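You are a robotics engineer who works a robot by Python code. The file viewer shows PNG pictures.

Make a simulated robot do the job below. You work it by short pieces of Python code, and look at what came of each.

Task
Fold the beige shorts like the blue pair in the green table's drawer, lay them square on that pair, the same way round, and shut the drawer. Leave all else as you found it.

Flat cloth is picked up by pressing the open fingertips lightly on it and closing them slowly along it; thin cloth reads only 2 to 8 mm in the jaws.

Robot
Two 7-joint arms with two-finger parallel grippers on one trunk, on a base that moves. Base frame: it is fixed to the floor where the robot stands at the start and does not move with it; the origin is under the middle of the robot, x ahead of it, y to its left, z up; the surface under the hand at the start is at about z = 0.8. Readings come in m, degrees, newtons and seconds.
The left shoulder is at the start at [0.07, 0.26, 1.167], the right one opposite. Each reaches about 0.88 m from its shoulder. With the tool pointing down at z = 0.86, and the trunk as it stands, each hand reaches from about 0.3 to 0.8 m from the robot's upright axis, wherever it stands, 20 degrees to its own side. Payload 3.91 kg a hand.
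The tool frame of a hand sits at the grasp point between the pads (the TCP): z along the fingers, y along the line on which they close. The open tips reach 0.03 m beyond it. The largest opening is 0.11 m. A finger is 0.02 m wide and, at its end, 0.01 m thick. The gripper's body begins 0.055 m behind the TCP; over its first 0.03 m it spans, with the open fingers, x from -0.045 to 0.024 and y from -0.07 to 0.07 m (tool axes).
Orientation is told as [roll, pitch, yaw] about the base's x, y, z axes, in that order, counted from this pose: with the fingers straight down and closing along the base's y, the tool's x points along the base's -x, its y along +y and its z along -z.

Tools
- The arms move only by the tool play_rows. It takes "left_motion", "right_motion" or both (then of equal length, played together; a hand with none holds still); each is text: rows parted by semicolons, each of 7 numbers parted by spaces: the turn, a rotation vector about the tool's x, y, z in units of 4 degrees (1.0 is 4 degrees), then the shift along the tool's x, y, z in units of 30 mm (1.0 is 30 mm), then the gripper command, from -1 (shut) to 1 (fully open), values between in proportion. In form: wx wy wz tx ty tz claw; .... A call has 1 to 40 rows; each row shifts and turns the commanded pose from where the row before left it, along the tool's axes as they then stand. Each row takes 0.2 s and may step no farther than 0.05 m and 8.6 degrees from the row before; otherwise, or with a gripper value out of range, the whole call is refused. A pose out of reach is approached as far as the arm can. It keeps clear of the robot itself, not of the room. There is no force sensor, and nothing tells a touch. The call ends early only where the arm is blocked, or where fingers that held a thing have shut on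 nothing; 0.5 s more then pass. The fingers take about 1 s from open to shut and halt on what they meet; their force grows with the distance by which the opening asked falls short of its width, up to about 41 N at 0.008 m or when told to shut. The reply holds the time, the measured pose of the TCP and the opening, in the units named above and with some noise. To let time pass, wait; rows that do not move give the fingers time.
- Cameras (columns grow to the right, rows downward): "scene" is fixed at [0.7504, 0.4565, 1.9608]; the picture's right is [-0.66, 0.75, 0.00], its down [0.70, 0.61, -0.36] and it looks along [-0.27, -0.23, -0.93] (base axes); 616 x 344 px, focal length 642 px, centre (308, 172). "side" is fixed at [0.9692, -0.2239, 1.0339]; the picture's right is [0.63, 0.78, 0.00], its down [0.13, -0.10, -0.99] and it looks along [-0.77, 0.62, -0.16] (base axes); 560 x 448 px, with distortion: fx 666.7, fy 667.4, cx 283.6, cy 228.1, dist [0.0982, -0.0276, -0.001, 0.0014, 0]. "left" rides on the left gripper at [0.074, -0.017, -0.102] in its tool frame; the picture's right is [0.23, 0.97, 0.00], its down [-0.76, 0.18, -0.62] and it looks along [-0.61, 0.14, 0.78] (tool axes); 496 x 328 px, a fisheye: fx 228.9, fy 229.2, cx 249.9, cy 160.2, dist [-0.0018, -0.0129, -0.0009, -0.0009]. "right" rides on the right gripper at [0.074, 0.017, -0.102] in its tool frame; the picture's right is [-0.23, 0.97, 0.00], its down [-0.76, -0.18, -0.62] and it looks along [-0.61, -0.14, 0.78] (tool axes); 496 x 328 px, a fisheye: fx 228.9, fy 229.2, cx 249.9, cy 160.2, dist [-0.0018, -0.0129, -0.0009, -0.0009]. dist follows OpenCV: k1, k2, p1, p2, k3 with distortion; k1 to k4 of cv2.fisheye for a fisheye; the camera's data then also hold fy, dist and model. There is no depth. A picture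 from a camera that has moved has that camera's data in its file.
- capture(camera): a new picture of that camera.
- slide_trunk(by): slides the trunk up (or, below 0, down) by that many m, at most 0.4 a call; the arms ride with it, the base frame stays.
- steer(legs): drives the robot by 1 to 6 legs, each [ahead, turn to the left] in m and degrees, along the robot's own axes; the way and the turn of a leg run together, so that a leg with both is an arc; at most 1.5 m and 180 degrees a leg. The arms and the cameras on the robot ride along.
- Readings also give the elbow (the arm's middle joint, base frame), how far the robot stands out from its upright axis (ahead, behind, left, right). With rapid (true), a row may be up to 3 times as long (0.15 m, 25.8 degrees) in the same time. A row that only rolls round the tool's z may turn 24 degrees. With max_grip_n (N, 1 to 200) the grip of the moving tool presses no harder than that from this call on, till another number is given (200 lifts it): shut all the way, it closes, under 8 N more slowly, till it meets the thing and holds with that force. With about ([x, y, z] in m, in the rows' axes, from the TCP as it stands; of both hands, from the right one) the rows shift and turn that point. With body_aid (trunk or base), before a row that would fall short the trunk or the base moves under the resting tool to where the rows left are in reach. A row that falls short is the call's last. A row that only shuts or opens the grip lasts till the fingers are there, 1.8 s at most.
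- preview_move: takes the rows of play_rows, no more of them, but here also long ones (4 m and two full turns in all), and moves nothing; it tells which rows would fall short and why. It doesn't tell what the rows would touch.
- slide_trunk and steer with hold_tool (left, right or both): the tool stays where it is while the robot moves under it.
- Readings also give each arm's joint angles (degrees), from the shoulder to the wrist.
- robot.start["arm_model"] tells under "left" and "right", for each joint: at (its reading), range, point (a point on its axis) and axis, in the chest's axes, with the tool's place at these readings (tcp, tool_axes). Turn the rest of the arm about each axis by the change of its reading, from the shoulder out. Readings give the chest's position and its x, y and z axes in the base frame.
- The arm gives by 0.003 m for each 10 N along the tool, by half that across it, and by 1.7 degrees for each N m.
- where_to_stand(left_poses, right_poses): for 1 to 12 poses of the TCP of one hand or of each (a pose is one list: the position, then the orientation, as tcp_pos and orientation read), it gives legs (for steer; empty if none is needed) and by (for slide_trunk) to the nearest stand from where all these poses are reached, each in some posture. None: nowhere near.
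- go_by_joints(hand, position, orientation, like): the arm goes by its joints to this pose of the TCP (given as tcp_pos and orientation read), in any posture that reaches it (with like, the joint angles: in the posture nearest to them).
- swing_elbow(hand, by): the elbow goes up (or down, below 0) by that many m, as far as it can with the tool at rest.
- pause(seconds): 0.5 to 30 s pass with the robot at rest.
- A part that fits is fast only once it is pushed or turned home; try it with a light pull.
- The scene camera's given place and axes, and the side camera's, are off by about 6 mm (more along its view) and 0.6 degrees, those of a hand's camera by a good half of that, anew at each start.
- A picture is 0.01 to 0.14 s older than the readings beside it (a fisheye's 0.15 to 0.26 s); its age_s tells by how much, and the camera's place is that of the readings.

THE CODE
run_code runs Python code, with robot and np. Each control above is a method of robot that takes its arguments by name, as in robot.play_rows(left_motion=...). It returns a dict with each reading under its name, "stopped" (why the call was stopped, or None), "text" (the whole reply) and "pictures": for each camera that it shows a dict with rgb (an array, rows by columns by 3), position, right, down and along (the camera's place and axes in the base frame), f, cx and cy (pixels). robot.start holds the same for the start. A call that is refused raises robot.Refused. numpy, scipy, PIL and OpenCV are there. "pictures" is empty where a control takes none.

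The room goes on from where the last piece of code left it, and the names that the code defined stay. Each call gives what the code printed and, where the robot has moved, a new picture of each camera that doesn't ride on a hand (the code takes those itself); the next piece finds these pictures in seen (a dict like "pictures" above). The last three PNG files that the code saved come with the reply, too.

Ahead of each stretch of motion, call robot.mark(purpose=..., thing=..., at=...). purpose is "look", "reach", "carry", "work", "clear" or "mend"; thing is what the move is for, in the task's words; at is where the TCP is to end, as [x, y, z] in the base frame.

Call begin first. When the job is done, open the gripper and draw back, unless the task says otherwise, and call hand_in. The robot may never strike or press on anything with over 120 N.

Request:
begin()

```text
The code runs in /workdir/runs/start0.
time: 0.0
left_tcp_pos: [0.4052, 0.5132, 0.9617]
left_orientation: [-0.1, 0.1, 0.1]
left_opening: 0.11
left_joint angles: [-29.2, 123.0, 10.3, 114.3, -57.6, 16.9, 130.9]
left_elbow: [0.199, 0.574, 1.336]
right_tcp_pos: [0.3156, 0.0247, 0.9929]
right_orientation: [-0.1, 0.0, 0.0]
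right_opening: 0.11
right_joint angles: [116.4, -6.6, -95.0, 124.0, -68.3, 17.2, -137.2]
right_elbow: [0.405, -0.186, 1.33]
trunk travel left (down, up): [-0.677, 0.263]
robot x, y, heading: [0.0012, -0.0031, 0.1]
stands out: [0.49, 0.28, 0.66, 0.32]
chest position: [0.0002, 0.0003, 1.1669]
chest axes: [[1.0, 0.0, -0.0001], [0.0, 1.0, -0.0003], [0.0001, 0.0003, 1.0]]
at 0 s; pictures: scene, side
```

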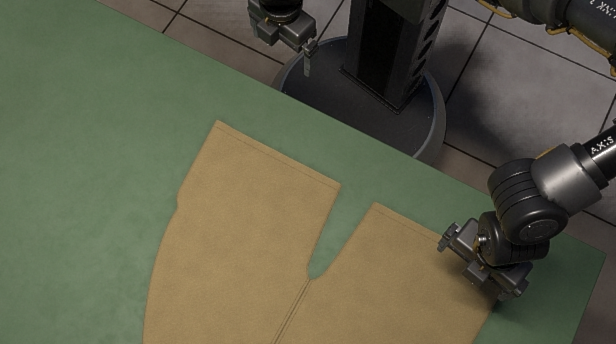

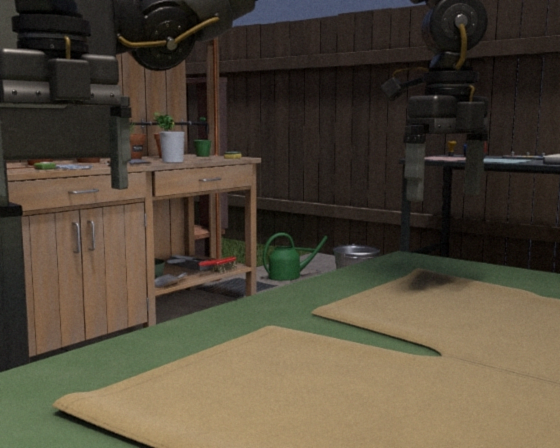

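```python
from PIL import Image
import cv2
print(robot.start.keys())
for k,v in robot.start.items():
    if k not in('pictures','text'): print(k,v)
P={}
for c in ['scene','side','left','right']:
    r=robot.capture(camera=c)
    p=r['pictures'][c]; P[c]=p
    print(c,{k:v for k,v in p.items() if k!='rgb'})
def up(p,name,s=2):
    Image.fromarray(p['rgb']).resize((p['rgb'].shape[1]*s,p['rgb'].shape[0]*s),Image.LANCZOS).save(name)
up(P['scene'],'scene.png');up(P['left'],'left.png');up(P['right'],'right.png')
```

```text
dict_keys(['stopped', 'text', 'time', 'left_tcp_pos', 'left_orientation', 'left_opening', 'left_joint angles', 'left_elbow', 'right_tcp_pos', 'right_orientation', 'right_opening', 'right_joint angles', 'right_elbow', 'trunk travel left (down, up)', 'robot x, y, heading', 'stands out', 'chest position', 'chest axes', 'pictures', 'arm_model'])
stopped None
time 0.0
left_tcp_pos [0.4052, 0.5132, 0.9617]
left_orientation [-0.1, 0.1, 0.1]
left_opening 0.11
left_joint angles [-29.2, 123.0, 10.3, 114.3, -57.6, 16.9, 130.9]
left_elbow [0.199, 0.574, 1.336]
right_tcp_pos [0.3156, 0.0247, 0.9929]
right_orientation [-0.1, 0.0, 0.0]
right_opening 0.11
right_joint angles [116.4, -6.6, -95.0, 124.0, -68.3, 17.2, -137.2]
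right_elbow [0.405, -0.186, 1.33]
trunk travel left (down, up) [-0.677, 0.263]
robot x, y, heading [0.0012, -0.0031, 0.1]
stands out [0.49, 0.28, 0.66, 0.32]
chest position [0.0002, 0.0003, 1.1669]
chest axes [[1.0, 0.0, -0.0001], [0.0, 1.0, -0.0003], [0.0001, 0.0003, 1.0]]
arm_model {'left': {'at': [-29.16, 123.01, 10.33, 114.32, -57.59, 16.95, 130.9], 'range': [[-66.0, 170.0], [-23.0, 147.0], [-147.0, 147.0], [2.0, 144.0], [-84.0, 84.0], [-115.0, 115.0], [-172.0, 172.0]], 'point': [[0.0698, 0.1875, 0.0001], [0.0698, 0.2598, 0.0001], [0.1, 0.355, 0.0542], [0.1992, 0.5741, 0.1695], [0.3904, 0.4958, 0.0594], [0.4051, 0.5128, -0.0148], [0.4051, 0.5128, -0.0698]], 'axis': [[0.0, -1.0, -0.0003], [0.8734, 0.0001, -0.4871], [-0.2654, -0.8384, -0.476], [-0.2452, 0.5362, -0.8077], [-0.6259, -0.7238, -0.2905], [-0.7565, 0.654, 0.0003], [0.0009, 0.0006, 1.0]], 'slides': [False, False, False, False, False, False, False], 'tcp': [0.4049, 0.5127, -0.2048], 'tool_axes': [[-1.0, -0.001, 0.0009], [-0.001, 1.0, -0.0006], [-0.0009, -0.0006, -1.0]]}, 'right': {'at': [116.42, -6.56, -95.01, 124.04, -68.31, 17.2, -137.24], 'range': [[-66.0, 170.0], [-23.0, 147.0], [-147.0, 147.0], [2.0, 144.0], [-84.0, 84.0], [-115.0, 115.0], [-172.0, 172.0]], 'point': [[0.0698, -0.1881, 0.0], [0.0698, -0.2605, 0.0], [0.1708, -0.2475, 0.0502], [0.4045, -0.1866, 0.1633], [0.2986, 0.0091, 0.0903], [0.3154, 0.0245, 0.0162], [0.3154, 0.0244, -0.0388]], 'axis': [[0.0, -1.0, -0.0003], [0.445, 0.0002, -0.8955], [0.8897, 0.1142, 0.4421], [-0.4523, 0.0865, 0.8877], [0.7019, 0.6486, 0.2944], [-0.6784, 0.7346, -0.0008], [-0.0004, -0.0015, -1.0]], 'slides': [False, False, False, False, False, False, False], 'tcp': [0.3153, 0.0242, -0.1738], 'tool_axes': [[-1.0, 0.0006, 0.0004], [0.0006, 1.0, -0.0015], [-0.0004, -0.0015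, -1.0]]}}
scene {'position': array([0.7504, 0.4565, 1.9608]), 'right': array([-0.6574,  0.7536,  0.    ]), 'down': array([ 0.7045,  0.6145, -0.3551]), 'along': array([-0.2676, -0.2334, -0.9348]), 'f': 641.9, 'cx': 308.0, 'cy': 172.0, 'age_s': 0.029}
side {'position': array([ 0.9692, -0.2239,  1.0339]), 'right': array([0.6297, 0.7768, 0.    ]), 'down': array([ 0.1272, -0.1031, -0.9865]), 'along': array([-0.7663,  0.6212, -0.1638]), 'f': 666.7, 'cx': 283.6, 'cy': 228.1, 'fy': 667.4, 'dist': array([ 0.0982, -0.0276, -0.001 ,  0.0014,  0.    ]), 'model': 'radial', 'age_s': 0.038}
left {'position': array([0.3315, 0.4966, 1.064 ]), 'right': array([-2.277e-01,  9.737e-01, -7.000e-04]), 'down': array([0.7629, 0.1789, 0.6213]), 'along': array([ 0.6051,  0.1409, -0.7836]), 'f': 228.9, 'cx': 249.9, 'cy': 160.2, 'fy': 229.2, 'dist': array([-0.0018, -0.0129, -0.0009, -0.0009]), 'model': 'fisheye', 'age_s': 0.192}
right {'position': array([0.2414, 0.0418, 1.0953]), 'right': array([ 0.2281,  0.9736, -0.0024]), 'down': array([ 0.7625, -0.1771,  0.6223]), 'along': array([ 0.6054, -0.1438, -0.7828]), 'f': 228.9, 'cx': 249.9, 'cy': 160.2, 'fy': 229.2, 'dist': array([-0.0018, -0.0129, -0.0009, -0.0009]), 'model': 'fisheye', 'age_s': 0.196}
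at 0 s; pictures: scene.png, left.png, right.png
```

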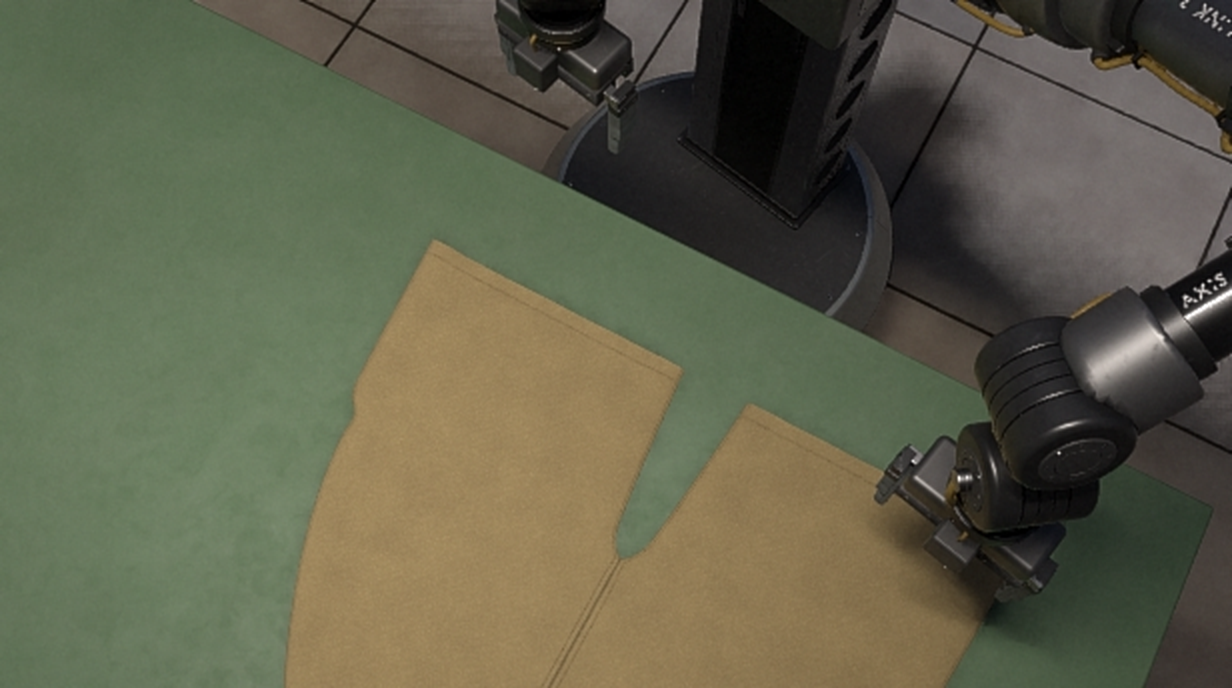

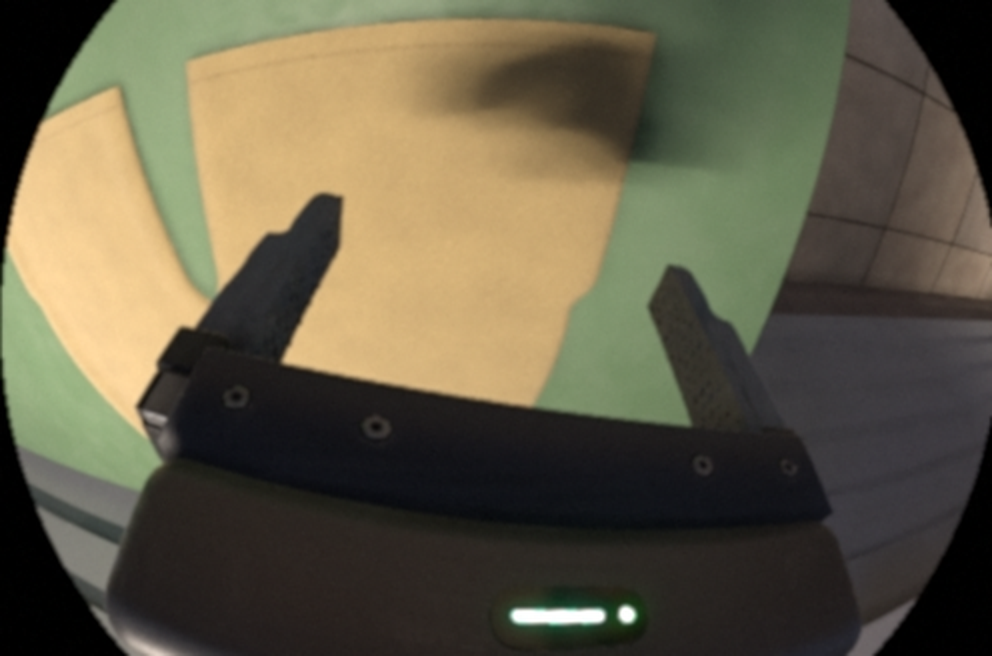

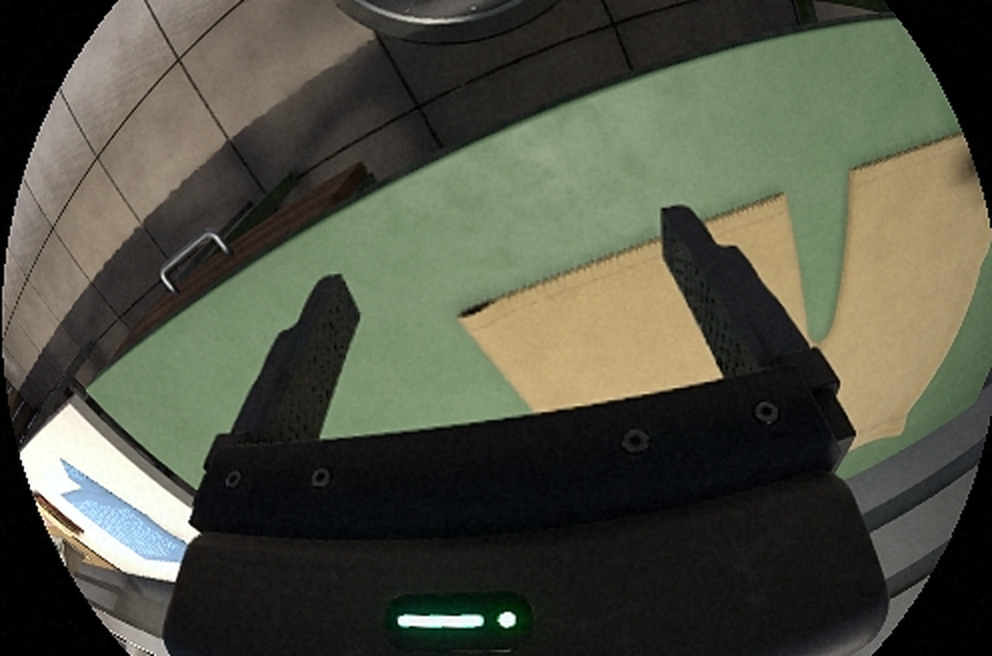

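```python
from scipy.spatial.transform import Rotation as Rot
def ray(p,u,v):
    fx=p['f'];fy=p.get('fy',fx)
    K=np.array([[fx,0,p['cx']],[0,fy,p['cy']],[0,0,1.]])
    m=p.get('model')
    if m=='fisheye':
        x=(u-p['cx'])/fx;y=(v-p['cy'])/fy;td=np.hypot(x,y);k=p['dist'];t=td
        for _ in range(30): t=td/(1+k[0]*t**2+k[1]*t**4+k[2]*t**6+k[3]*t**8)
        d=np.array([np.sin(t)*x/td,np.sin(t)*y/td,np.cos(t)])
    elif m=='radial':
        x,y=cv2.undistortPoints(np.array([[[u,v]]],float),K,np.array(p['dist']))[0,0]; d=np.array([x,y,1])
    else: d=np.array([(u-p['cx'])/fx,(v-p['cy'])/fy,1])
    w=d[0]*np.array(p['right'])+d[1]*np.array(p['down'])+d[2]*np.array(p['along'])
    return np.array(p['position']),w/np.linalg.norm(w)
def onz(p,u,v,z):
    o,d=ray(p,u,v);return o+d*(z-o[2])/d[2]
def proj(p,X):
    X=np.asarray(X,float)-p['position']
    x=X@p['right'];y=X@p['down'];z=X@p['along']
    fx=p['f'];fy=p.get('fy',fx);m=p.get('model')
    if m=='fisheye':
        r=np.hypot(x,y)+1e-12;t=np.arctan2(r,z);k=p['dist'];td=t*(1+k[0]*t**2+k[1]*t**4+k[2]*t**6+k[3]*t**8)
        bad=t>1.35
        u=fx*td*x/r+p['cx'];v=fy*td*y/r+p['cy']
    else:
        bad=z<=0.01
        a=x/z;b=y/z
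        if m=='radial':
            k=p['dist'];r2=a*a+b*b;s=1+k[0]*r2+k[1]*r2*r2+k[4]*r2**3
            bad=bad|(r2>1)
            a,b=a*s+2*k[2]*a*b+k[3]*(r2+2*a*a),b*s+k[2]*(r2+2*b*b)+2*k[3]*a*b
        u=fx*a+p['cx'];v=fy*b+p['cy']
    return np.stack([np.where(bad,-99,u),np.where(bad,-99,v)],-1)
def tri(obs):
    A=np.zeros((3,3));b=np.zeros(3);R=[]
    for p,u,v in obs:
        o,d=ray(p,u,v);M=np.eye(3)-np.outer(d,d);A+=M;b+=M@o;R.append((o,M))
    X=np.linalg.solve(A,b)
    return X,[round(float(np.linalg.norm(M@(X-o))),4) for o,M in R]
def ortho(p,z,xr,yr,res=0.001,grid=0.05,name=None):
    # picture up = +x, picture left = +y
    xs=np.arange(xr[1],xr[0],-res);ys=np.arange(yr[1],yr[0],-res)
    X=np.stack([*np.meshgrid(xs,ys,indexing='ij'),np.full((len(xs),len(ys)),z)],-1)
    uv=proj(p,X).astype(np.float32)
    im=cv2.remap(np.ascontiguousarray(p['rgb']),uv[...,0],uv[...,1],cv2.INTER_CUBIC)
    if grid:
        ov=im.copy()
        for x in np.arange(np.ceil(xr[0]/grid)*grid,xr[1],grid):
            r=int(round((xr[1]-x)/res));cv2.line(ov,(0,r),(im.shape[1],r),(255,255,255),1)
        for y in np.arange(np.ceil(yr[0]/grid)*grid,yr[1],grid):
            c=int(round((yr[1]-y)/res));cv2.line(ov,(c,0),(c,im.shape[0]),(255,255,255),1)
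        im=cv2.addWeighted(im,0.8,ov,0.2,0)
        for x in np.arange(np.ceil(xr[0]/grid)*grid,xr[1],grid):
            r=int(round((xr[1]-x)/res));cv2.putText(im,'%.2f'%x,(0,r),0,0.4,(255,255,0),1)
        for y in np.arange(np.ceil(yr[0]/grid)*grid,yr[1],grid):
            c=int(round((yr[1]-y)/res));cv2.putText(im,'%.2f'%y,(c-15,12),0,0.4,(255,255,0),1)
    if name: Image.fromarray(im).save(name)
    return im
P0=dict(P)
print('R leg outer',tri([(P['scene'],217,120),(P['side'],54,405),(P['right'],229,158)]))
print('R leg inner',tri([(P['scene'],341,184.5),(P['side'],272,327),(P['right'],392,97),(P['left'],60,43.5)]))
print('L leg inner',tri([(P['scene'],374.5,202),(P['side'],312,313),(P['right'],425,85),(P['left'],94,31.5)]))
print('L leg outer',tri([(P['side'],421,270),(P['left'],327,17)]))
print('table corner',tri([(P['scene'],606,254),(P['side'],400,252)]))
ortho(P['scene'],0.8,(0.1,1.1),(-0.6,0.9),0.00125,0.1,'o1.png')
ortho(P['right'],0.8,(0.0,1.2),(-1.0,0.8),0.0015,0.1,'o2.png')
ortho(P['left'],0.8,(0.1,1.1),(-0.6,0.9),0.00125,0.1,'o3.png');
```

```text
R leg outer (array([ 0.45431367, -0.04305863,  0.80403783]), [0.0015, 0.0011, 0.0005])
R leg inner (array([0.39431743, 0.23033341, 0.79822556]), [0.0011, 0.0041, 0.0039, 0.0027])
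L leg inner (array([0.37970049, 0.30115049, 0.7983435 ]), [0.0009, 0.002, 0.0029, 0.0021])
L leg outer (array([0.31625536, 0.58085679, 0.79983342]), [0.001, 0.001])
table corner (array([0.17601744, 0.68955873, 0.79246008]), [0.0012, 0.0012])
at 0 s; pictures: o1.png, o2.png, o3.png
```

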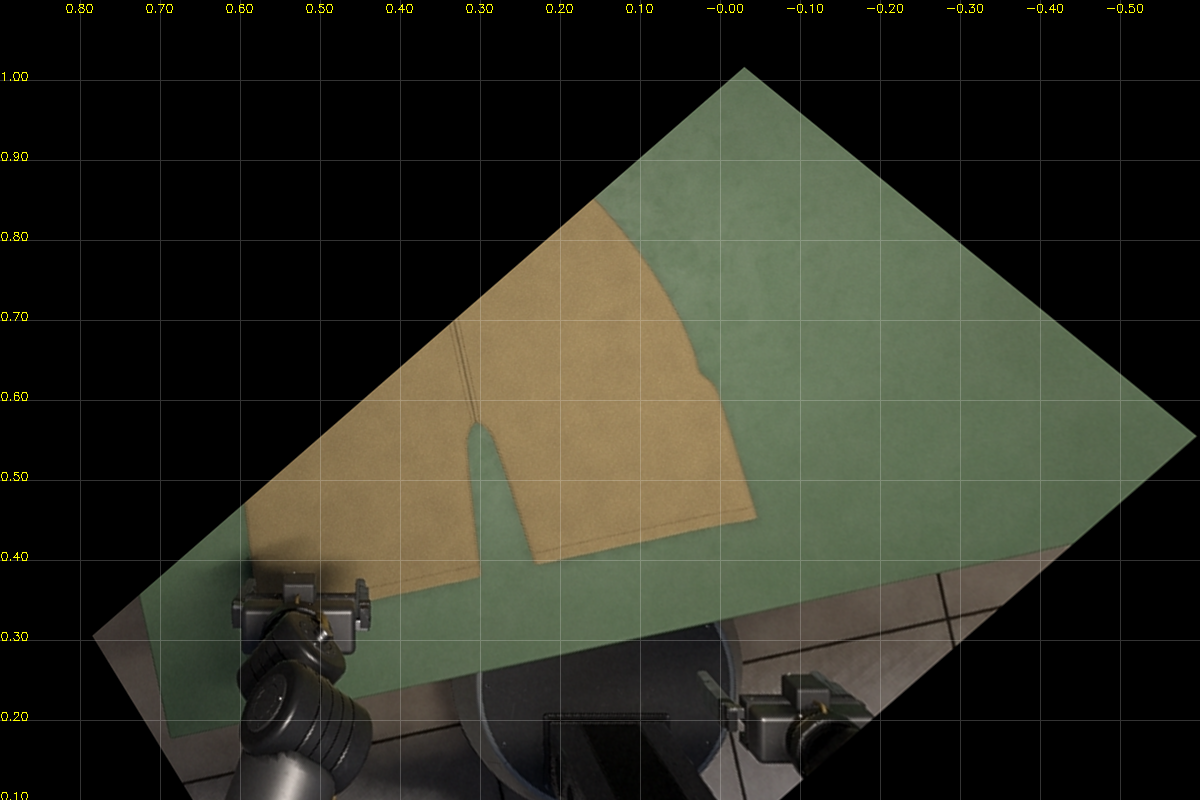

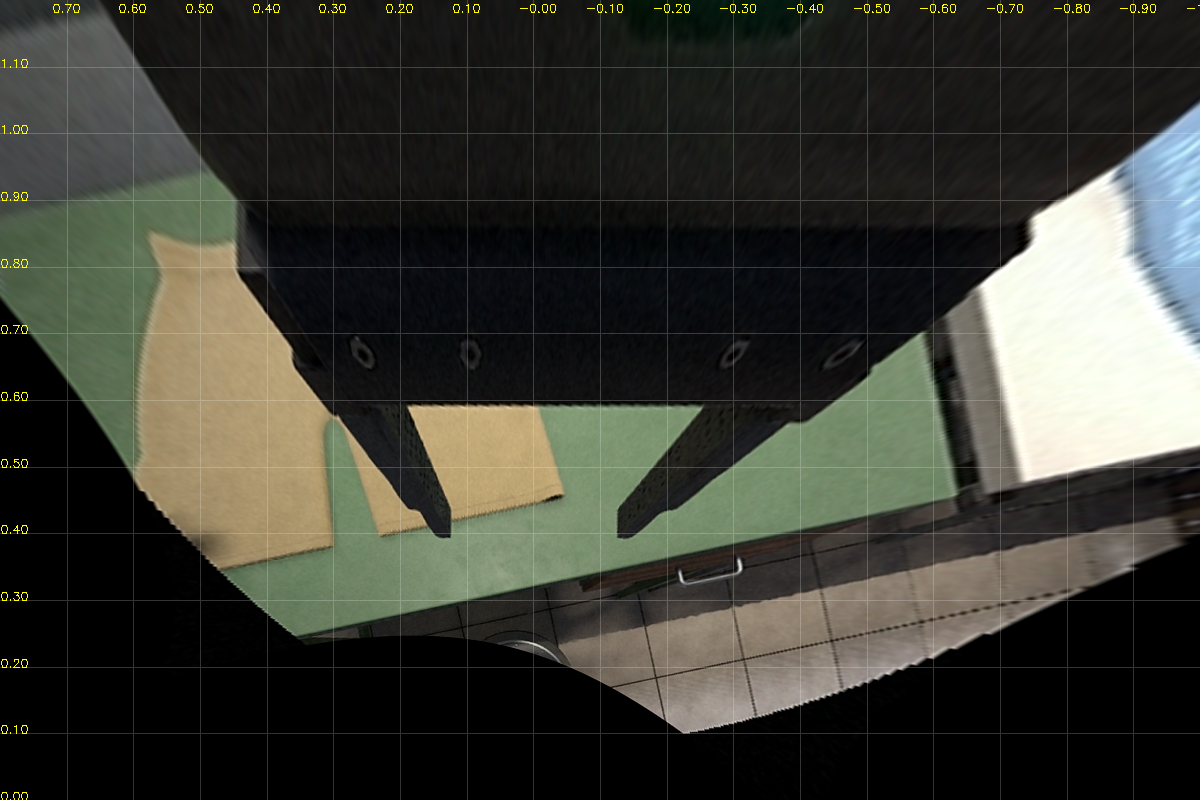

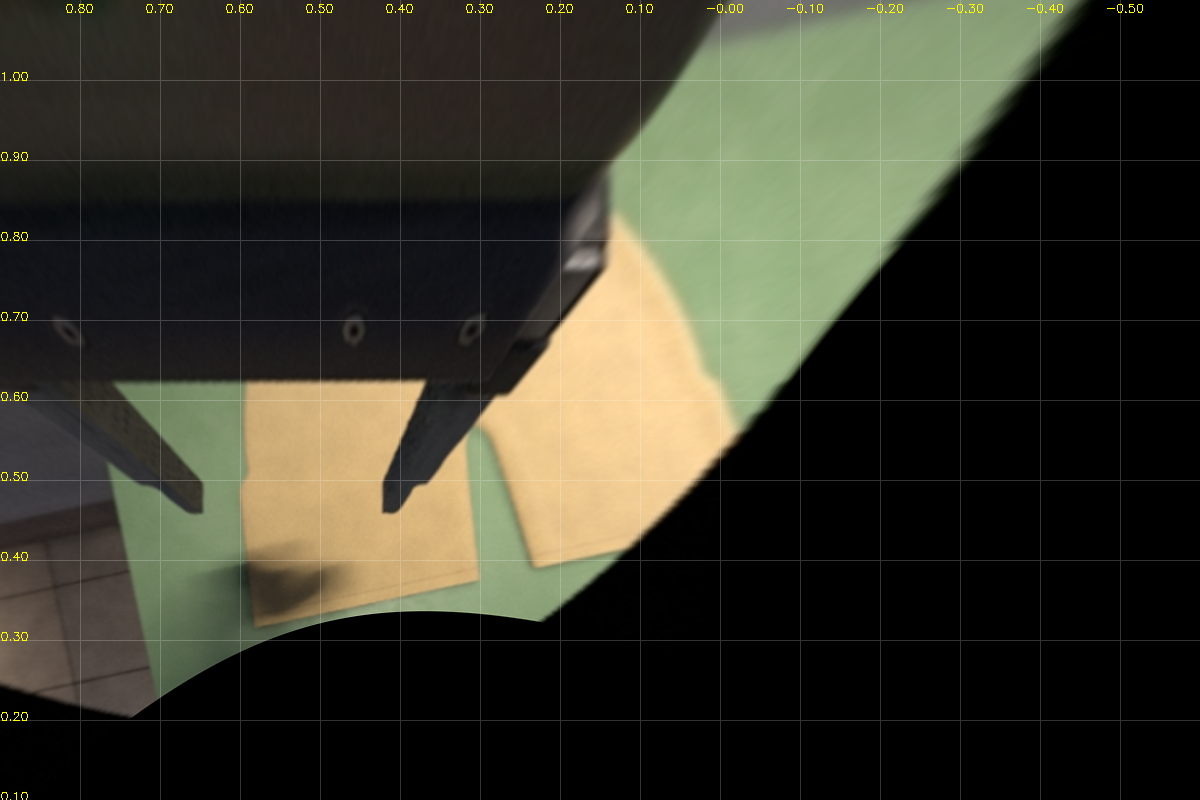

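```python
def crop(p,box,s,name):
    im=Image.fromarray(p['rgb']).crop(box);im=im.resize((im.width*s,im.height*s),Image.BICUBIC);im.save(name)
def avg(c,n=6):
    ps=[robot.capture(camera=c)['pictures'][c] for _ in range(n)]
    p=dict(ps[-1]);p['rgb']=np.mean([q['rgb'].astype(float) for q in ps],0).round().astype(np.uint8)
    for k in('position','right','down','along'): p[k]=np.mean([q[k] for q in ps],0)
    return p
def gam(p,g=0.6):
    q=dict(p);q['rgb']=((p['rgb']/255.)**g*255).astype(np.uint8);return q
for c in P: P0[c]=avg(c)
crop(gam(P0['right']),(20,60,220,220),6,'a.png')
crop(gam(P0['scene']),(240,0,500,180),4,'b.png')
crop(P0['side'],(0,0,560,448),2,'c.png')
```

```text
at 0 s; pictures: a.png, b.png, c.png
```

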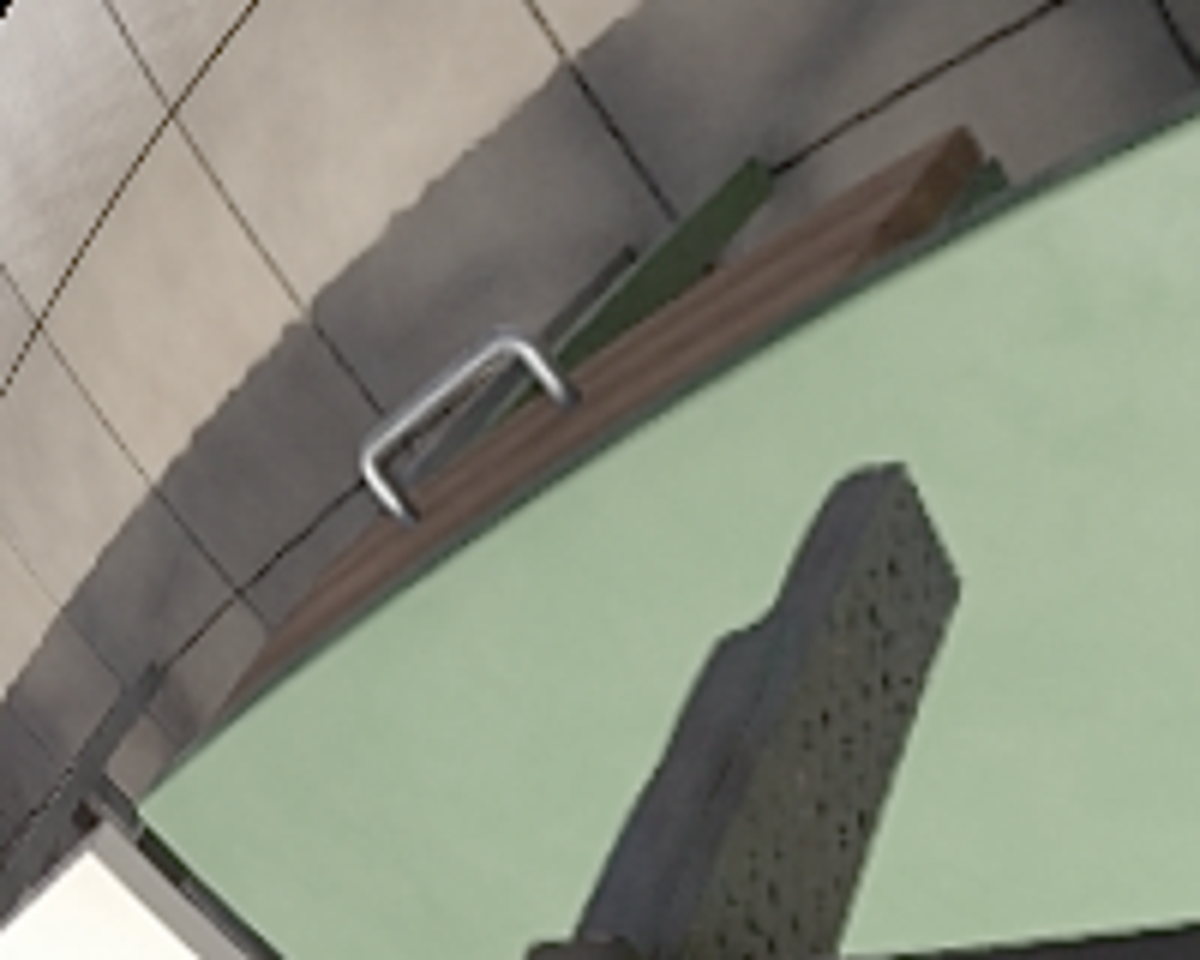

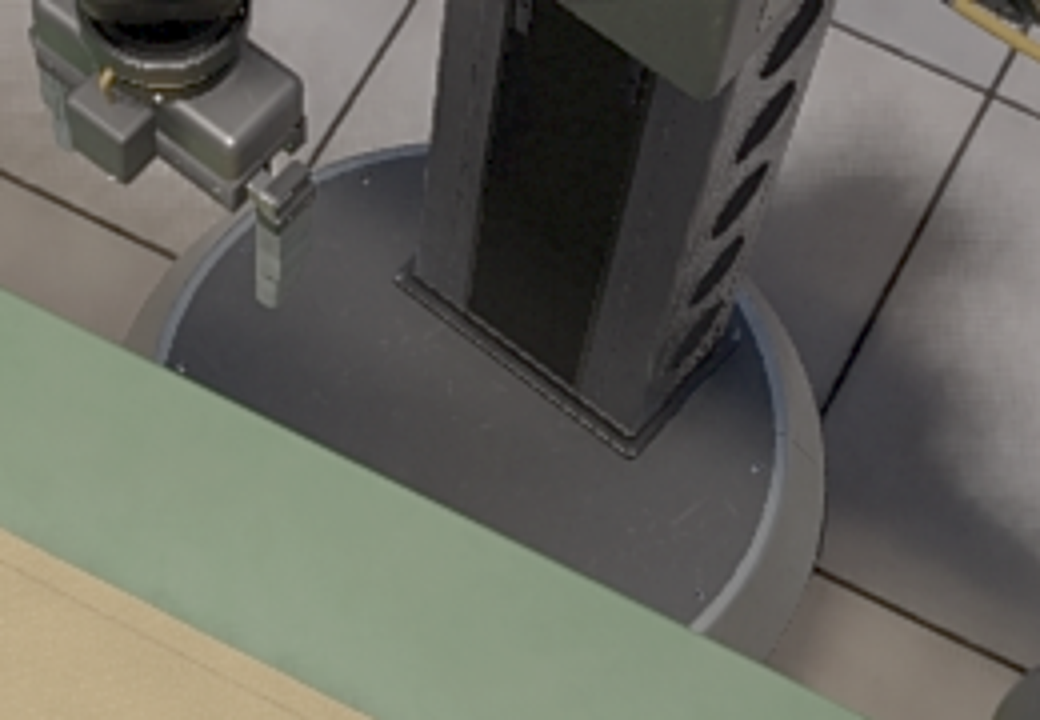

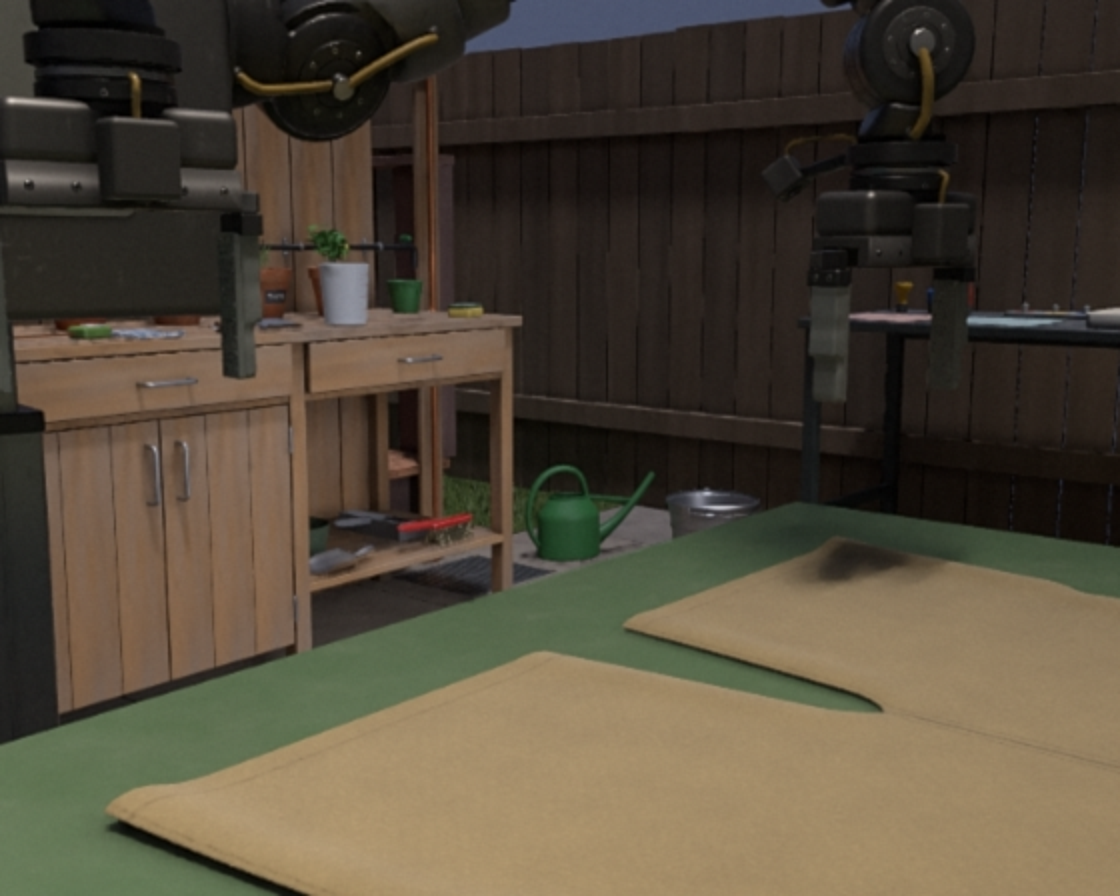

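```python
a=onz(P0['scene'],97,0,0.795);b=onz(P0['scene'],606,254,0.795);print(a,b)
TH=np.arctan2(a[0]-b[0],b[1]-a[1]);print(np.degrees(TH))
U=np.array([np.cos(TH),np.sin(TH),0]);V=np.array([-np.sin(TH),np.cos(TH),0]);Z=np.array([0,0,1.])
T=np.stack([U,V,Z],1)
def W(u,v,z): return T@np.array([u,v,z])
def tf(X): return np.round(np.asarray(X)@T,4)
print(tf(a),tf(b))
def onu(p,a,b,u):
    o,d=ray(p,a,b);return o+d*(u-o@U)/(d@U)
for u in(0.315,0.325,0.335):
    print(u,[tf(onu(P0['right'],*q,u)) for q in[(115,126.3),(88.3,145.8),(180.8,80.8)]])
for z in(0.66,0.69,0.72):
    print(z,[tf(onz(P0['right'],*q,z)) for q in[(115,126.3),(88.3,145.8),(104.5,117),(81,137)]])
print('edge',[tf(onz(P0['right'],*q,0.795)) for q in[(220,80),(44,194),(120,140)]])
print('leg',tf(onz(P0['right'],145,86,0)))
for z in (0.2,0.25,0.3): print([onz(P0['scene'],*q,z).round(3) for q in[(339.5,69),(398,114),(425,84),(446,115)]])
R0=np.diag([-1.,1,-1])
def RM(o): return Rot.from_euler('xyz',o,degrees=True).as_matrix()@R0
def OR(R): return Rot.from_matrix(R@R0.T).as_euler('xyz',degrees=True)
def axes(z,y):
    z=np.array(z,float);z/=np.linalg.norm(z);y=np.array(y,float);y-=z*(y@z);y/=np.linalg.norm(y)
    return np.stack([np.cross(y,z),y,z],1)
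S=robot.start
CMD={h:[np.array(S[h+'_tcp_pos']),RM(S[h+'_orientation']),1.0] for h in('left','right')}
def sync(r,hands=('left','right')):
    for h in hands: CMD[h][0]=np.array(r[h+'_tcp_pos']);CMD[h][1]=RM(r[h+'_orientation'])
def G(w): return float(np.clip(w/0.055-1,-1,1))
def torows(start,poses):
    p,R=start[0].copy(),start[1].copy();out=[]
    for q,Q,g in poses:
        t=R.T@(q-p)/0.03;w=np.degrees(Rot.from_matrix(R.T@Q).as_rotvec())/4
        out.append(' '.join('%.4f'%x for x in[*w,*t,g]));p,R=q,Q
    return '; '.join(out)
def seg(a,b,n,ease=False):
    out=[];w=Rot.from_matrix(a[1].T@b[1]).as_rotvec()
    for i in range(1,n+1):
        s=i/n
        if ease: s=0.5*s+0.5*(1-np.cos(np.pi*s))/2
        out.append((a[0]+(b[0]-a[0])*s,a[1]@Rot.from_rotvec(w*s).as_matrix(),a[2]+(b[2]-a[2])*s))
    return out
def nsteps(a,b,dl=0.04,da=7):
    return int(max(1,np.ceil(np.linalg.norm(b[0]-a[0])/dl),np.ceil(np.degrees(Rot.from_matrix(a[1].T@b[1]).magnitude())/da)))
def path(start,wps,dl=0.04,da=7):
    out=[];a=start
    for b in wps: out+=seg(a,b,nsteps(a,b,dl,da));a=b
    return out
def show(r):
    print('t',r['time'],'stopped',r['stopped'])
    for h in('left','right'): print(h,'tbl',tf(r[h+'_tcp_pos']),r[h+'_orientation'],'open',r[h+'_opening'],'q',r[h+'_joint angles'],'elb',tf(r[h+'_elbow']))
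    print('base',r['robot x, y, heading'],'chest',r['chest position'])
def play(left=None,right=None,preview=False,**kw):
    global last
    a={}
    if left: a['left_motion']=torows(CMD['left'],left)
    if right: a['right_motion']=torows(CMD['right'],right)
    if preview:
        r=robot.preview_move(**a);print(r['text']);return r
    r=robot.play_rows(**a,**kw);last=r
    for h,ps in(('left',left),('right',right)):
        if ps: CMD[h]=[ps[-1][0].copy(),ps[-1][1].copy(),ps[-1][2]]
    show(r)
    if r['stopped']: print(r['text'])
    return r
for tilt in(20,35,50):
  for sg in(1,-1):
    t=np.radians(tilt);z=U*np.cos(t)-Z*np.sin(t);y=sg*(U*np.sin(t)+Z*np.cos(t));R=axes(z,y)
    print('----',tilt,sg,'cam side',tf(R[:,0]))
    H=W(0.29,-0.44,0.70)
    play(right=[(H-0.12*z,R,0),(H,R,0),(H-0.15*U,R,0),(H-0.33*U,R,0)],preview=True)
```

```text
[ 0.41678792 -0.44011792  0.795     ] [0.17616155 0.68837977 0.795     ]
12.036757221577783
[ 0.3158 -0.5174  0.795 ] [0.3158 0.6365 0.795 ]
0.315 [array([ 0.315 , -0.3859,  0.6895]), array([ 0.315 , -0.5144,  0.6849]), array([ 0.315 , -0.2028,  0.6466])]
0.325 [array([ 0.325 , -0.4395,  0.6317]), array([ 0.325 , -0.5863,  0.6264]), array([ 0.325 , -0.2304,  0.5827])]
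0.335 [array([ 0.335 , -0.4931,  0.5739]), array([ 0.335 , -0.6582,  0.5679]), array([ 0.335 , -0.2579,  0.5188])]
0.66 [array([ 0.3201, -0.4132,  0.66  ]), array([ 0.3193, -0.5449,  0.66  ]), array([ 0.2845, -0.4225,  0.66  ]), array([ 0.2855, -0.5454,  0.66  ])]
0.69 [array([ 0.3149, -0.3854,  0.69  ]), array([ 0.3141, -0.508 ,  0.69  ]), array([ 0.2817, -0.394 ,  0.69  ]), array([ 0.2827, -0.5084,  0.69  ])]
0.72 [array([ 0.3097, -0.3576,  0.72  ]), array([ 0.309 , -0.4711,  0.72  ]), array([ 0.279 , -0.3655,  0.72  ]), array([ 0.2799, -0.4715,  0.72  ])]
edge [array([ 0.3171, -0.0893,  0.795 ]), array([ 0.3183, -0.7135,  0.795 ]), array([ 0.3226, -0.2993,  0.795 ])]
leg [ 0.3374 -0.6742  0.    ]
[array([-0.078, -0.135,  0.2  ]), array([-0.076,  0.099,  0.2  ]), array([-0.211,  0.098,  0.2  ]), array([-0.169,  0.211,  0.2  ])]
[array([-0.054, -0.118,  0.25 ]), array([-0.052,  0.109,  0.25 ]), array([-0.184,  0.108,  0.25 ]), array([-0.143,  0.218,  0.25 ])]
[array([-0.031, -0.102,  0.3  ]), array([-0.029,  0.119,  0.3  ]), array([-0.157,  0.119,  0.3  ]), array([-0.117,  0.225,  0.3  ])]
---- 20 1 cam side [0. 1. 0.]
right hand would fall short: row 1, 2, 3, 4 (row 1: joint 4 at its end (1 is at the shoulder); short by 0.414 m and 85.0 degrees; another posture of the arm reaches the last pose; with body_aid the robot looks for a place from which the rows are in reach)
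---- 20 -1 cam side [-0. -1.  0.]
right hand would fall short: row 1, 2, 3, 4 (row 1: the arm would meet the robot's body; short by 0.377 m and 90.0 degrees; another posture of the arm reaches the last pose; with body_aid the robot looks for a place from which the rows are in reach)
---- 35 1 cam side [0. 1. 0.]
right hand would fall short: row 1, 2, 3, 4 (row 1: joint 4 at its end (1 is at the shoulder); short by 0.386 m and 76.0 degrees; another posture of the arm reaches the last pose; with body_aid the robot looks for a place from which the rows are in reach)
---- 35 -1 cam side [-0. -1. -0.]
right hand would fall short: row 1, 2, 3, 4 (row 1: joint 4 at its end (1 is at the shoulder); short by 0.358 m and 85.0 degrees; another posture of the arm reaches the last pose; with body_aid the robot looks for a place from which the rows are in reach)
---- 50 1 cam side [-0.  1.  0.]
right hand would fall short: row 1, 2, 3, 4 (row 1: joint 4 at its end (1 is at the shoulder); short by 0.36 m and 68.0 degrees; another posture of the arm reaches the last pose; with body_aid the robot looks for a place from which the rows are in reach)
---- 50 -1 cam side [ 0. -1. -0.]
right hand would fall short: row 1, 2, 3, 4 (row 1: joint 4 at its end (1 is at the shoulder); short by 0.336 m and 79.0 degrees; another posture of the arm reaches the last pose; with body_aid the robot looks for a place from which the rows are in reach)
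at 0 s; pictures: scene, side
```

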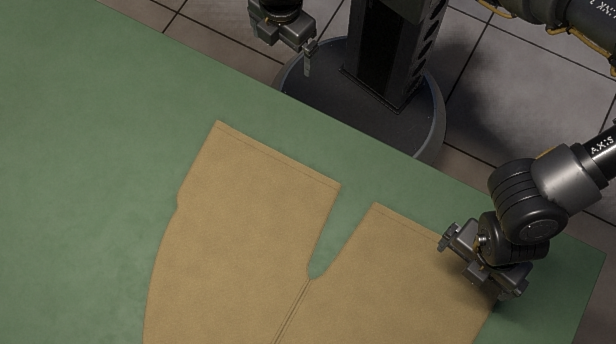

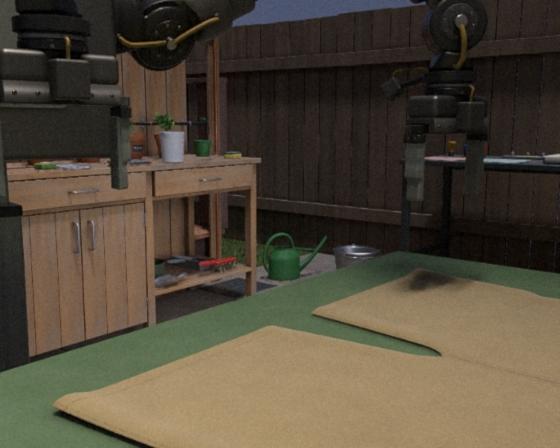

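```python
AM=robot.start['arm_model']
def fk(h,q,chest=None,head=0):
    m=AM[h];R=np.eye(3);t=np.zeros(3);pts=[];axs=[]
    for i in range(7):
        a=np.array(m['axis'][i]);a=a/np.linalg.norm(a);p=np.array(m['point'][i])
        pts.append(R@p+t);axs.append(R@a)
        Ri=Rot.from_rotvec(a*np.radians(q[i]-m['at'][i])).as_matrix()
        t=t+R@(p-Ri@p);R=R@Ri
    P_=R@np.array(m['tcp'])+t;Q=R@Rot.from_matrix(np.array(m['tool_axes']).T).as_matrix()
    C=Rot.from_euler('z',head,degrees=True).as_matrix();c=np.array([0,0,1.167]) if chest is None else np.array(chest)
    return C@P_+c,C@Q,np.array(pts)@C.T+c,np.array(axs)@C.T
def ik(h,q,p,R,chest=None,head=0,it=60,null=0.0):
    q=np.array(q,float);rg=np.array(AM[h]['range']);mid=rg.mean(1);half=(rg[:,1]-rg[:,0])/2
    for k in range(it):
        P_,Q,pts,axs=fk(h,q,chest,head)
        e=np.r_[p-P_,0.3*Rot.from_matrix(R@Q.T).as_rotvec()]
        if np.linalg.norm(e)<2e-4 and (k>3 or not null): break
        J=np.vstack([np.cross(axs,P_-pts).T,0.3*axs.T])
        Ji=J.T@np.linalg.inv(J@J.T+1e-4*np.eye(6));dq=Ji@e
        if null and k<it-15: dq+=(np.eye(7)-Ji@J)@(-null*((q-mid)/half)**5)
        dq*=min(1,0.3/np.abs(dq).max());q=np.clip(q+np.degrees(dq),rg[:,0],rg[:,1])
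    return q,np.linalg.norm(e),np.min(np.minimum(q-rg[:,0],rg[:,1]-q))
def track(h,q,poses,chest=None,head=0,null=0.1,pr=4):
    for i,(p,R,g) in enumerate(poses):
        q,e,m=ik(h,q,p,R,chest,head,null=null)
        if pr and(i%pr==0 or i==len(poses)-1): print(i,tf(p),q.round(),round(e,4),round(m),'elb',tf(fk(h,q,chest,head)[2][3]).round(2))
    return q
def spline(start,wps,dl=0.04,da=7,n=None):
    from scipy.interpolate import PchipInterpolator,CubicSpline
    from scipy.spatial.transform import RotationSpline
    K=[start]+list(wps);d=[0]
    for a,b in zip(K,K[1:]): d.append(d[-1]+max(1e-3,np.linalg.norm(b[0]-a[0])/dl,np.degrees(Rot.from_matrix(a[1].T@b[1]).magnitude())/da))
    d=np.array(d);ps=PchipInterpolator(d,np.array([k[0] for k in K]))
    rs=RotationSpline(d,Rot.from_matrix([k[1] for k in K]))
    s=np.linspace(0,d[-1],400);pp=ps(s);rr=rs(s)
    c=np.r_[0,np.cumsum(np.maximum(np.linalg.norm(np.diff(pp,axis=0),axis=1)/dl,np.degrees((rr[:-1].inv()*rr[1:]).magnitude())/da)+1e-9)]
    n=n or int(np.ceil(c[-1]));t=np.interp(np.linspace(0,c[-1],n+1)[1:],c,s)
    return [(ps(x),rs(x).as_matrix(),float(np.interp(x,d,[k[2] for k in K]))) for x in t]
def RT(roll,pitch,yaw): return T@RM([roll,pitch,yaw])
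q0=S['right_joint angles']
for tilt in(25,40):
  for sg in(1,-1):
    t=np.radians(tilt);z=U*np.cos(t)-Z*np.sin(t);y=sg*(U*np.sin(t)+Z*np.cos(t));R=axes(z,y)
    print('----',tilt,sg)
    H=W(0.28,-0.45,0.69)
    ps=spline(CMD['right'],[(W(0.28,-0.36,0.92),RT(0,0,-45*sg),0.5),(H-0.12*z,R,0)])
    ps+=path(ps[-1],[(H,R,0),(H-0.34*U,R,0)])
    track('right',q0,ps,pr=5)
    play(right=ps[:40],preview=True)
```

```text
---- 25 1
0 [ 0.3122 -0.0803  0.9883] [ 117.   -1.  -98.  129.  -66.   16. -135.] 0.0 15 elb [ 0.35 -0.3   1.34]
5 [ 0.2944 -0.2711  0.9542] [ 116.   28. -112.  144.  -67.    9. -137.] 0.0 0 elb [ 0.29 -0.48  1.31]
10 [ 0.2637 -0.4033  0.882 ] [ 100.   66. -111.  144.  -72.  -17. -147.] 0.0267 0 elb [ 0.12 -0.63  1.19]
15 [ 0.2189 -0.4455  0.8092] [  36.   92. -103.  140.   20.  -32. -172.] 0.2452 0 elb [-0.06 -0.64  1.15]
20 [ 0.2075 -0.45    0.7238] [  21.   68. -122.  116.   78.  -12. -172.] 0.2837 0 elb [-0.01 -0.61  1.  ]
25 [ 0.1667 -0.45    0.69  ] [  19.   62. -130.  108.   84.  -12. -172.] 0.2677 0 elb [-0.01 -0.59  0.97]
30 [-0.0222 -0.45    0.69  ] [ -31.   61.  -94.   95.   84.    9. -172.] 0.2694 0 elb [-0.16 -0.55  0.99]
31 [-0.06 -0.45  0.69] [ -39.   58.  -88.   89.   84.   12. -172.] 0.259 0 elb [-0.19 -0.54  0.99]
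right hand would fall short: row 10, 11, 12, 13, 14, 15, 16, 17, 18, 19, 20, 26, 27, 28, 29, 30, 31, 32 (row 10: joint 3, 4 at its end (1 is at the shoulder); short by 0.016 m and 5.0 degrees; another posture of the arm reaches the last pose; with body_aid the robot looks for a place from which the rows are in reach)
---- 25 -1
0 [ 0.3122 -0.0798  0.9884] [ 117.   -1.  -98.  129.  -66.   16. -143.] 0.0 15 elb [ 0.35 -0.3   1.34]
5 [ 0.2949 -0.2676  0.955 ] [ 102.   33.  -91.  144.  -83.   12. -172.] 0.1119 0 elb [ 0.3  -0.51  1.24]
10 [ 0.271  -0.3886  0.8968] [  94.   55.  -97.  144.  -84.   -7. -172.] 0.397 0 elb [ 0.19 -0.6   1.18]
15 [ 0.2294 -0.44    0.825 ] [-22.  63.   6. 144. -71. -52.  41.] 0.0478 0 elb [-0.09 -0.59  1.  ]
20 [ 0.1712 -0.45    0.7407] [-46.  10.  38. 122. -42.  -2. -67.] 0.0 20 elb [-0.25 -0.3   0.89]
25 [ 0.2044 -0.45    0.69  ] [-38.   9.  33. 112. -40.  -2. -74.] 0.0 28 elb [-0.21 -0.3   0.86]
30 [ 0.0156 -0.45    0.69  ] [-57.   5.  45. 103. -49.  24. -84.] 0.0 9 elb [-0.29 -0.26  0.94]
32 [-0.06 -0.45  0.69] [-62.   6.  49.  94. -55.  34. -92.] 0.0 4 elb [-0.31 -0.26  0.97]
right hand would fall short: row 5, 6, 7, 8, 9, 10, 11, 12, 13, 14, 15, 16, 17, 18, 19, 20, 21, 33 (row 5: joint 4, 5, 7 at its end (1 is at the shoulder); short by 0.02 m and 4.0 degrees; another posture of the arm reaches the last pose; with body_aid the robot looks for a place from which the rows are in reach)
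---- 40 1
0 [ 0.3123 -0.081   0.9884] [ 117.   -1.  -98.  129.  -66.   16. -135.] 0.0 15 elb [ 0.35 -0.3   1.34]
5 [ 0.2942 -0.275   0.9531] [ 116.   28. -113.  144.  -67.    9. -138.] 0.0 0 elb [ 0.29 -0.49  1.31]
10 [ 0.2616 -0.4078  0.8805] [ 100.   67. -111.  144.  -72.  -17. -146.] 0.025 0 elb [ 0.12 -0.63  1.19]
15 [ 0.2126 -0.4494  0.8036] [  35.   92. -102.  140.   19.  -36. -172.] 0.2143 0 elb [-0.06 -0.64  1.15]
20 [ 0.28 -0.45  0.69] [  59.   60. -147.  115.   62.  -33. -172.] 0.1917 0 elb [ 0.11 -0.62  1.04]
25 [ 0.0911 -0.45    0.69  ] [  14.   70. -131.  117.   81.  -13. -172.] 0.2823 0 elb [-0.04 -0.61  1.01]
29 [-0.06 -0.45  0.69] [ -26.   66. -108.  104.   84.    0. -172.] 0.2779 0 elb [-0.14 -0.58  1.01]
right hand would fall short: row 10, 11, 12, 13, 14, 15, 16, 17, 18, 25, 26, 27, 28, 29, 30 (row 10: joint 3, 4 at its end (1 is at the shoulder); short by 0.023 m and 6.0 degrees; another posture of the arm reaches the last pose; with body_aid the robot looks for a place from which the rows are in reach)
---- 40 -1
0 [ 0.3123 -0.0803  0.9885] [ 117.   -1.  -98.  129.  -66.   16. -143.] 0.0 15 elb [ 0.35 -0.3   1.34]
5 [ 0.2949 -0.2702  0.9544] [ 102.   33.  -91.  144.  -83.   12. -172.] 0.1166 0 elb [ 0.3  -0.51  1.23]
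10 [ 0.2696 -0.3922  0.8956] [  94.   56.  -97.  144.  -84.   -8. -172.] 0.4069 0 elb [ 0.19 -0.61  1.18]
15 [ 0.2238 -0.4452  0.8204] [-31.  70.   6. 144. -53. -50.  27.] 0.0274 0 elb [-0.1  -0.61  1.04]
20 [ 0.2494 -0.45    0.7157] [-33.  20.  25. 123. -43. -29. -55.] 0.0 21 elb [-0.18 -0.37  0.86]
25 [ 0.1289 -0.45    0.69  ] [-49.  13.  35. 120. -42. -12. -66.] 0.0 17 elb [-0.26 -0.32  0.91]
30 [-0.06 -0.45  0.69] [-63.   4.  52. 106. -56.  14. -83.] 0.0 3 elb [-0.32 -0.25  0.98]
right hand would fall short: row 5, 6, 7, 8, 9, 10, 11, 12, 13, 14, 15, 16, 17, 18, 19, 28, 29, 30, 31 (row 5: joint 4, 5, 7 at its end (1 is at the shoulder); short by 0.025 m and 4.0 degrees; another posture of the arm reaches the last pose; with body_aid the robot looks for a place from which the rows are in reach)
at 0 s; pictures: scene, side
```

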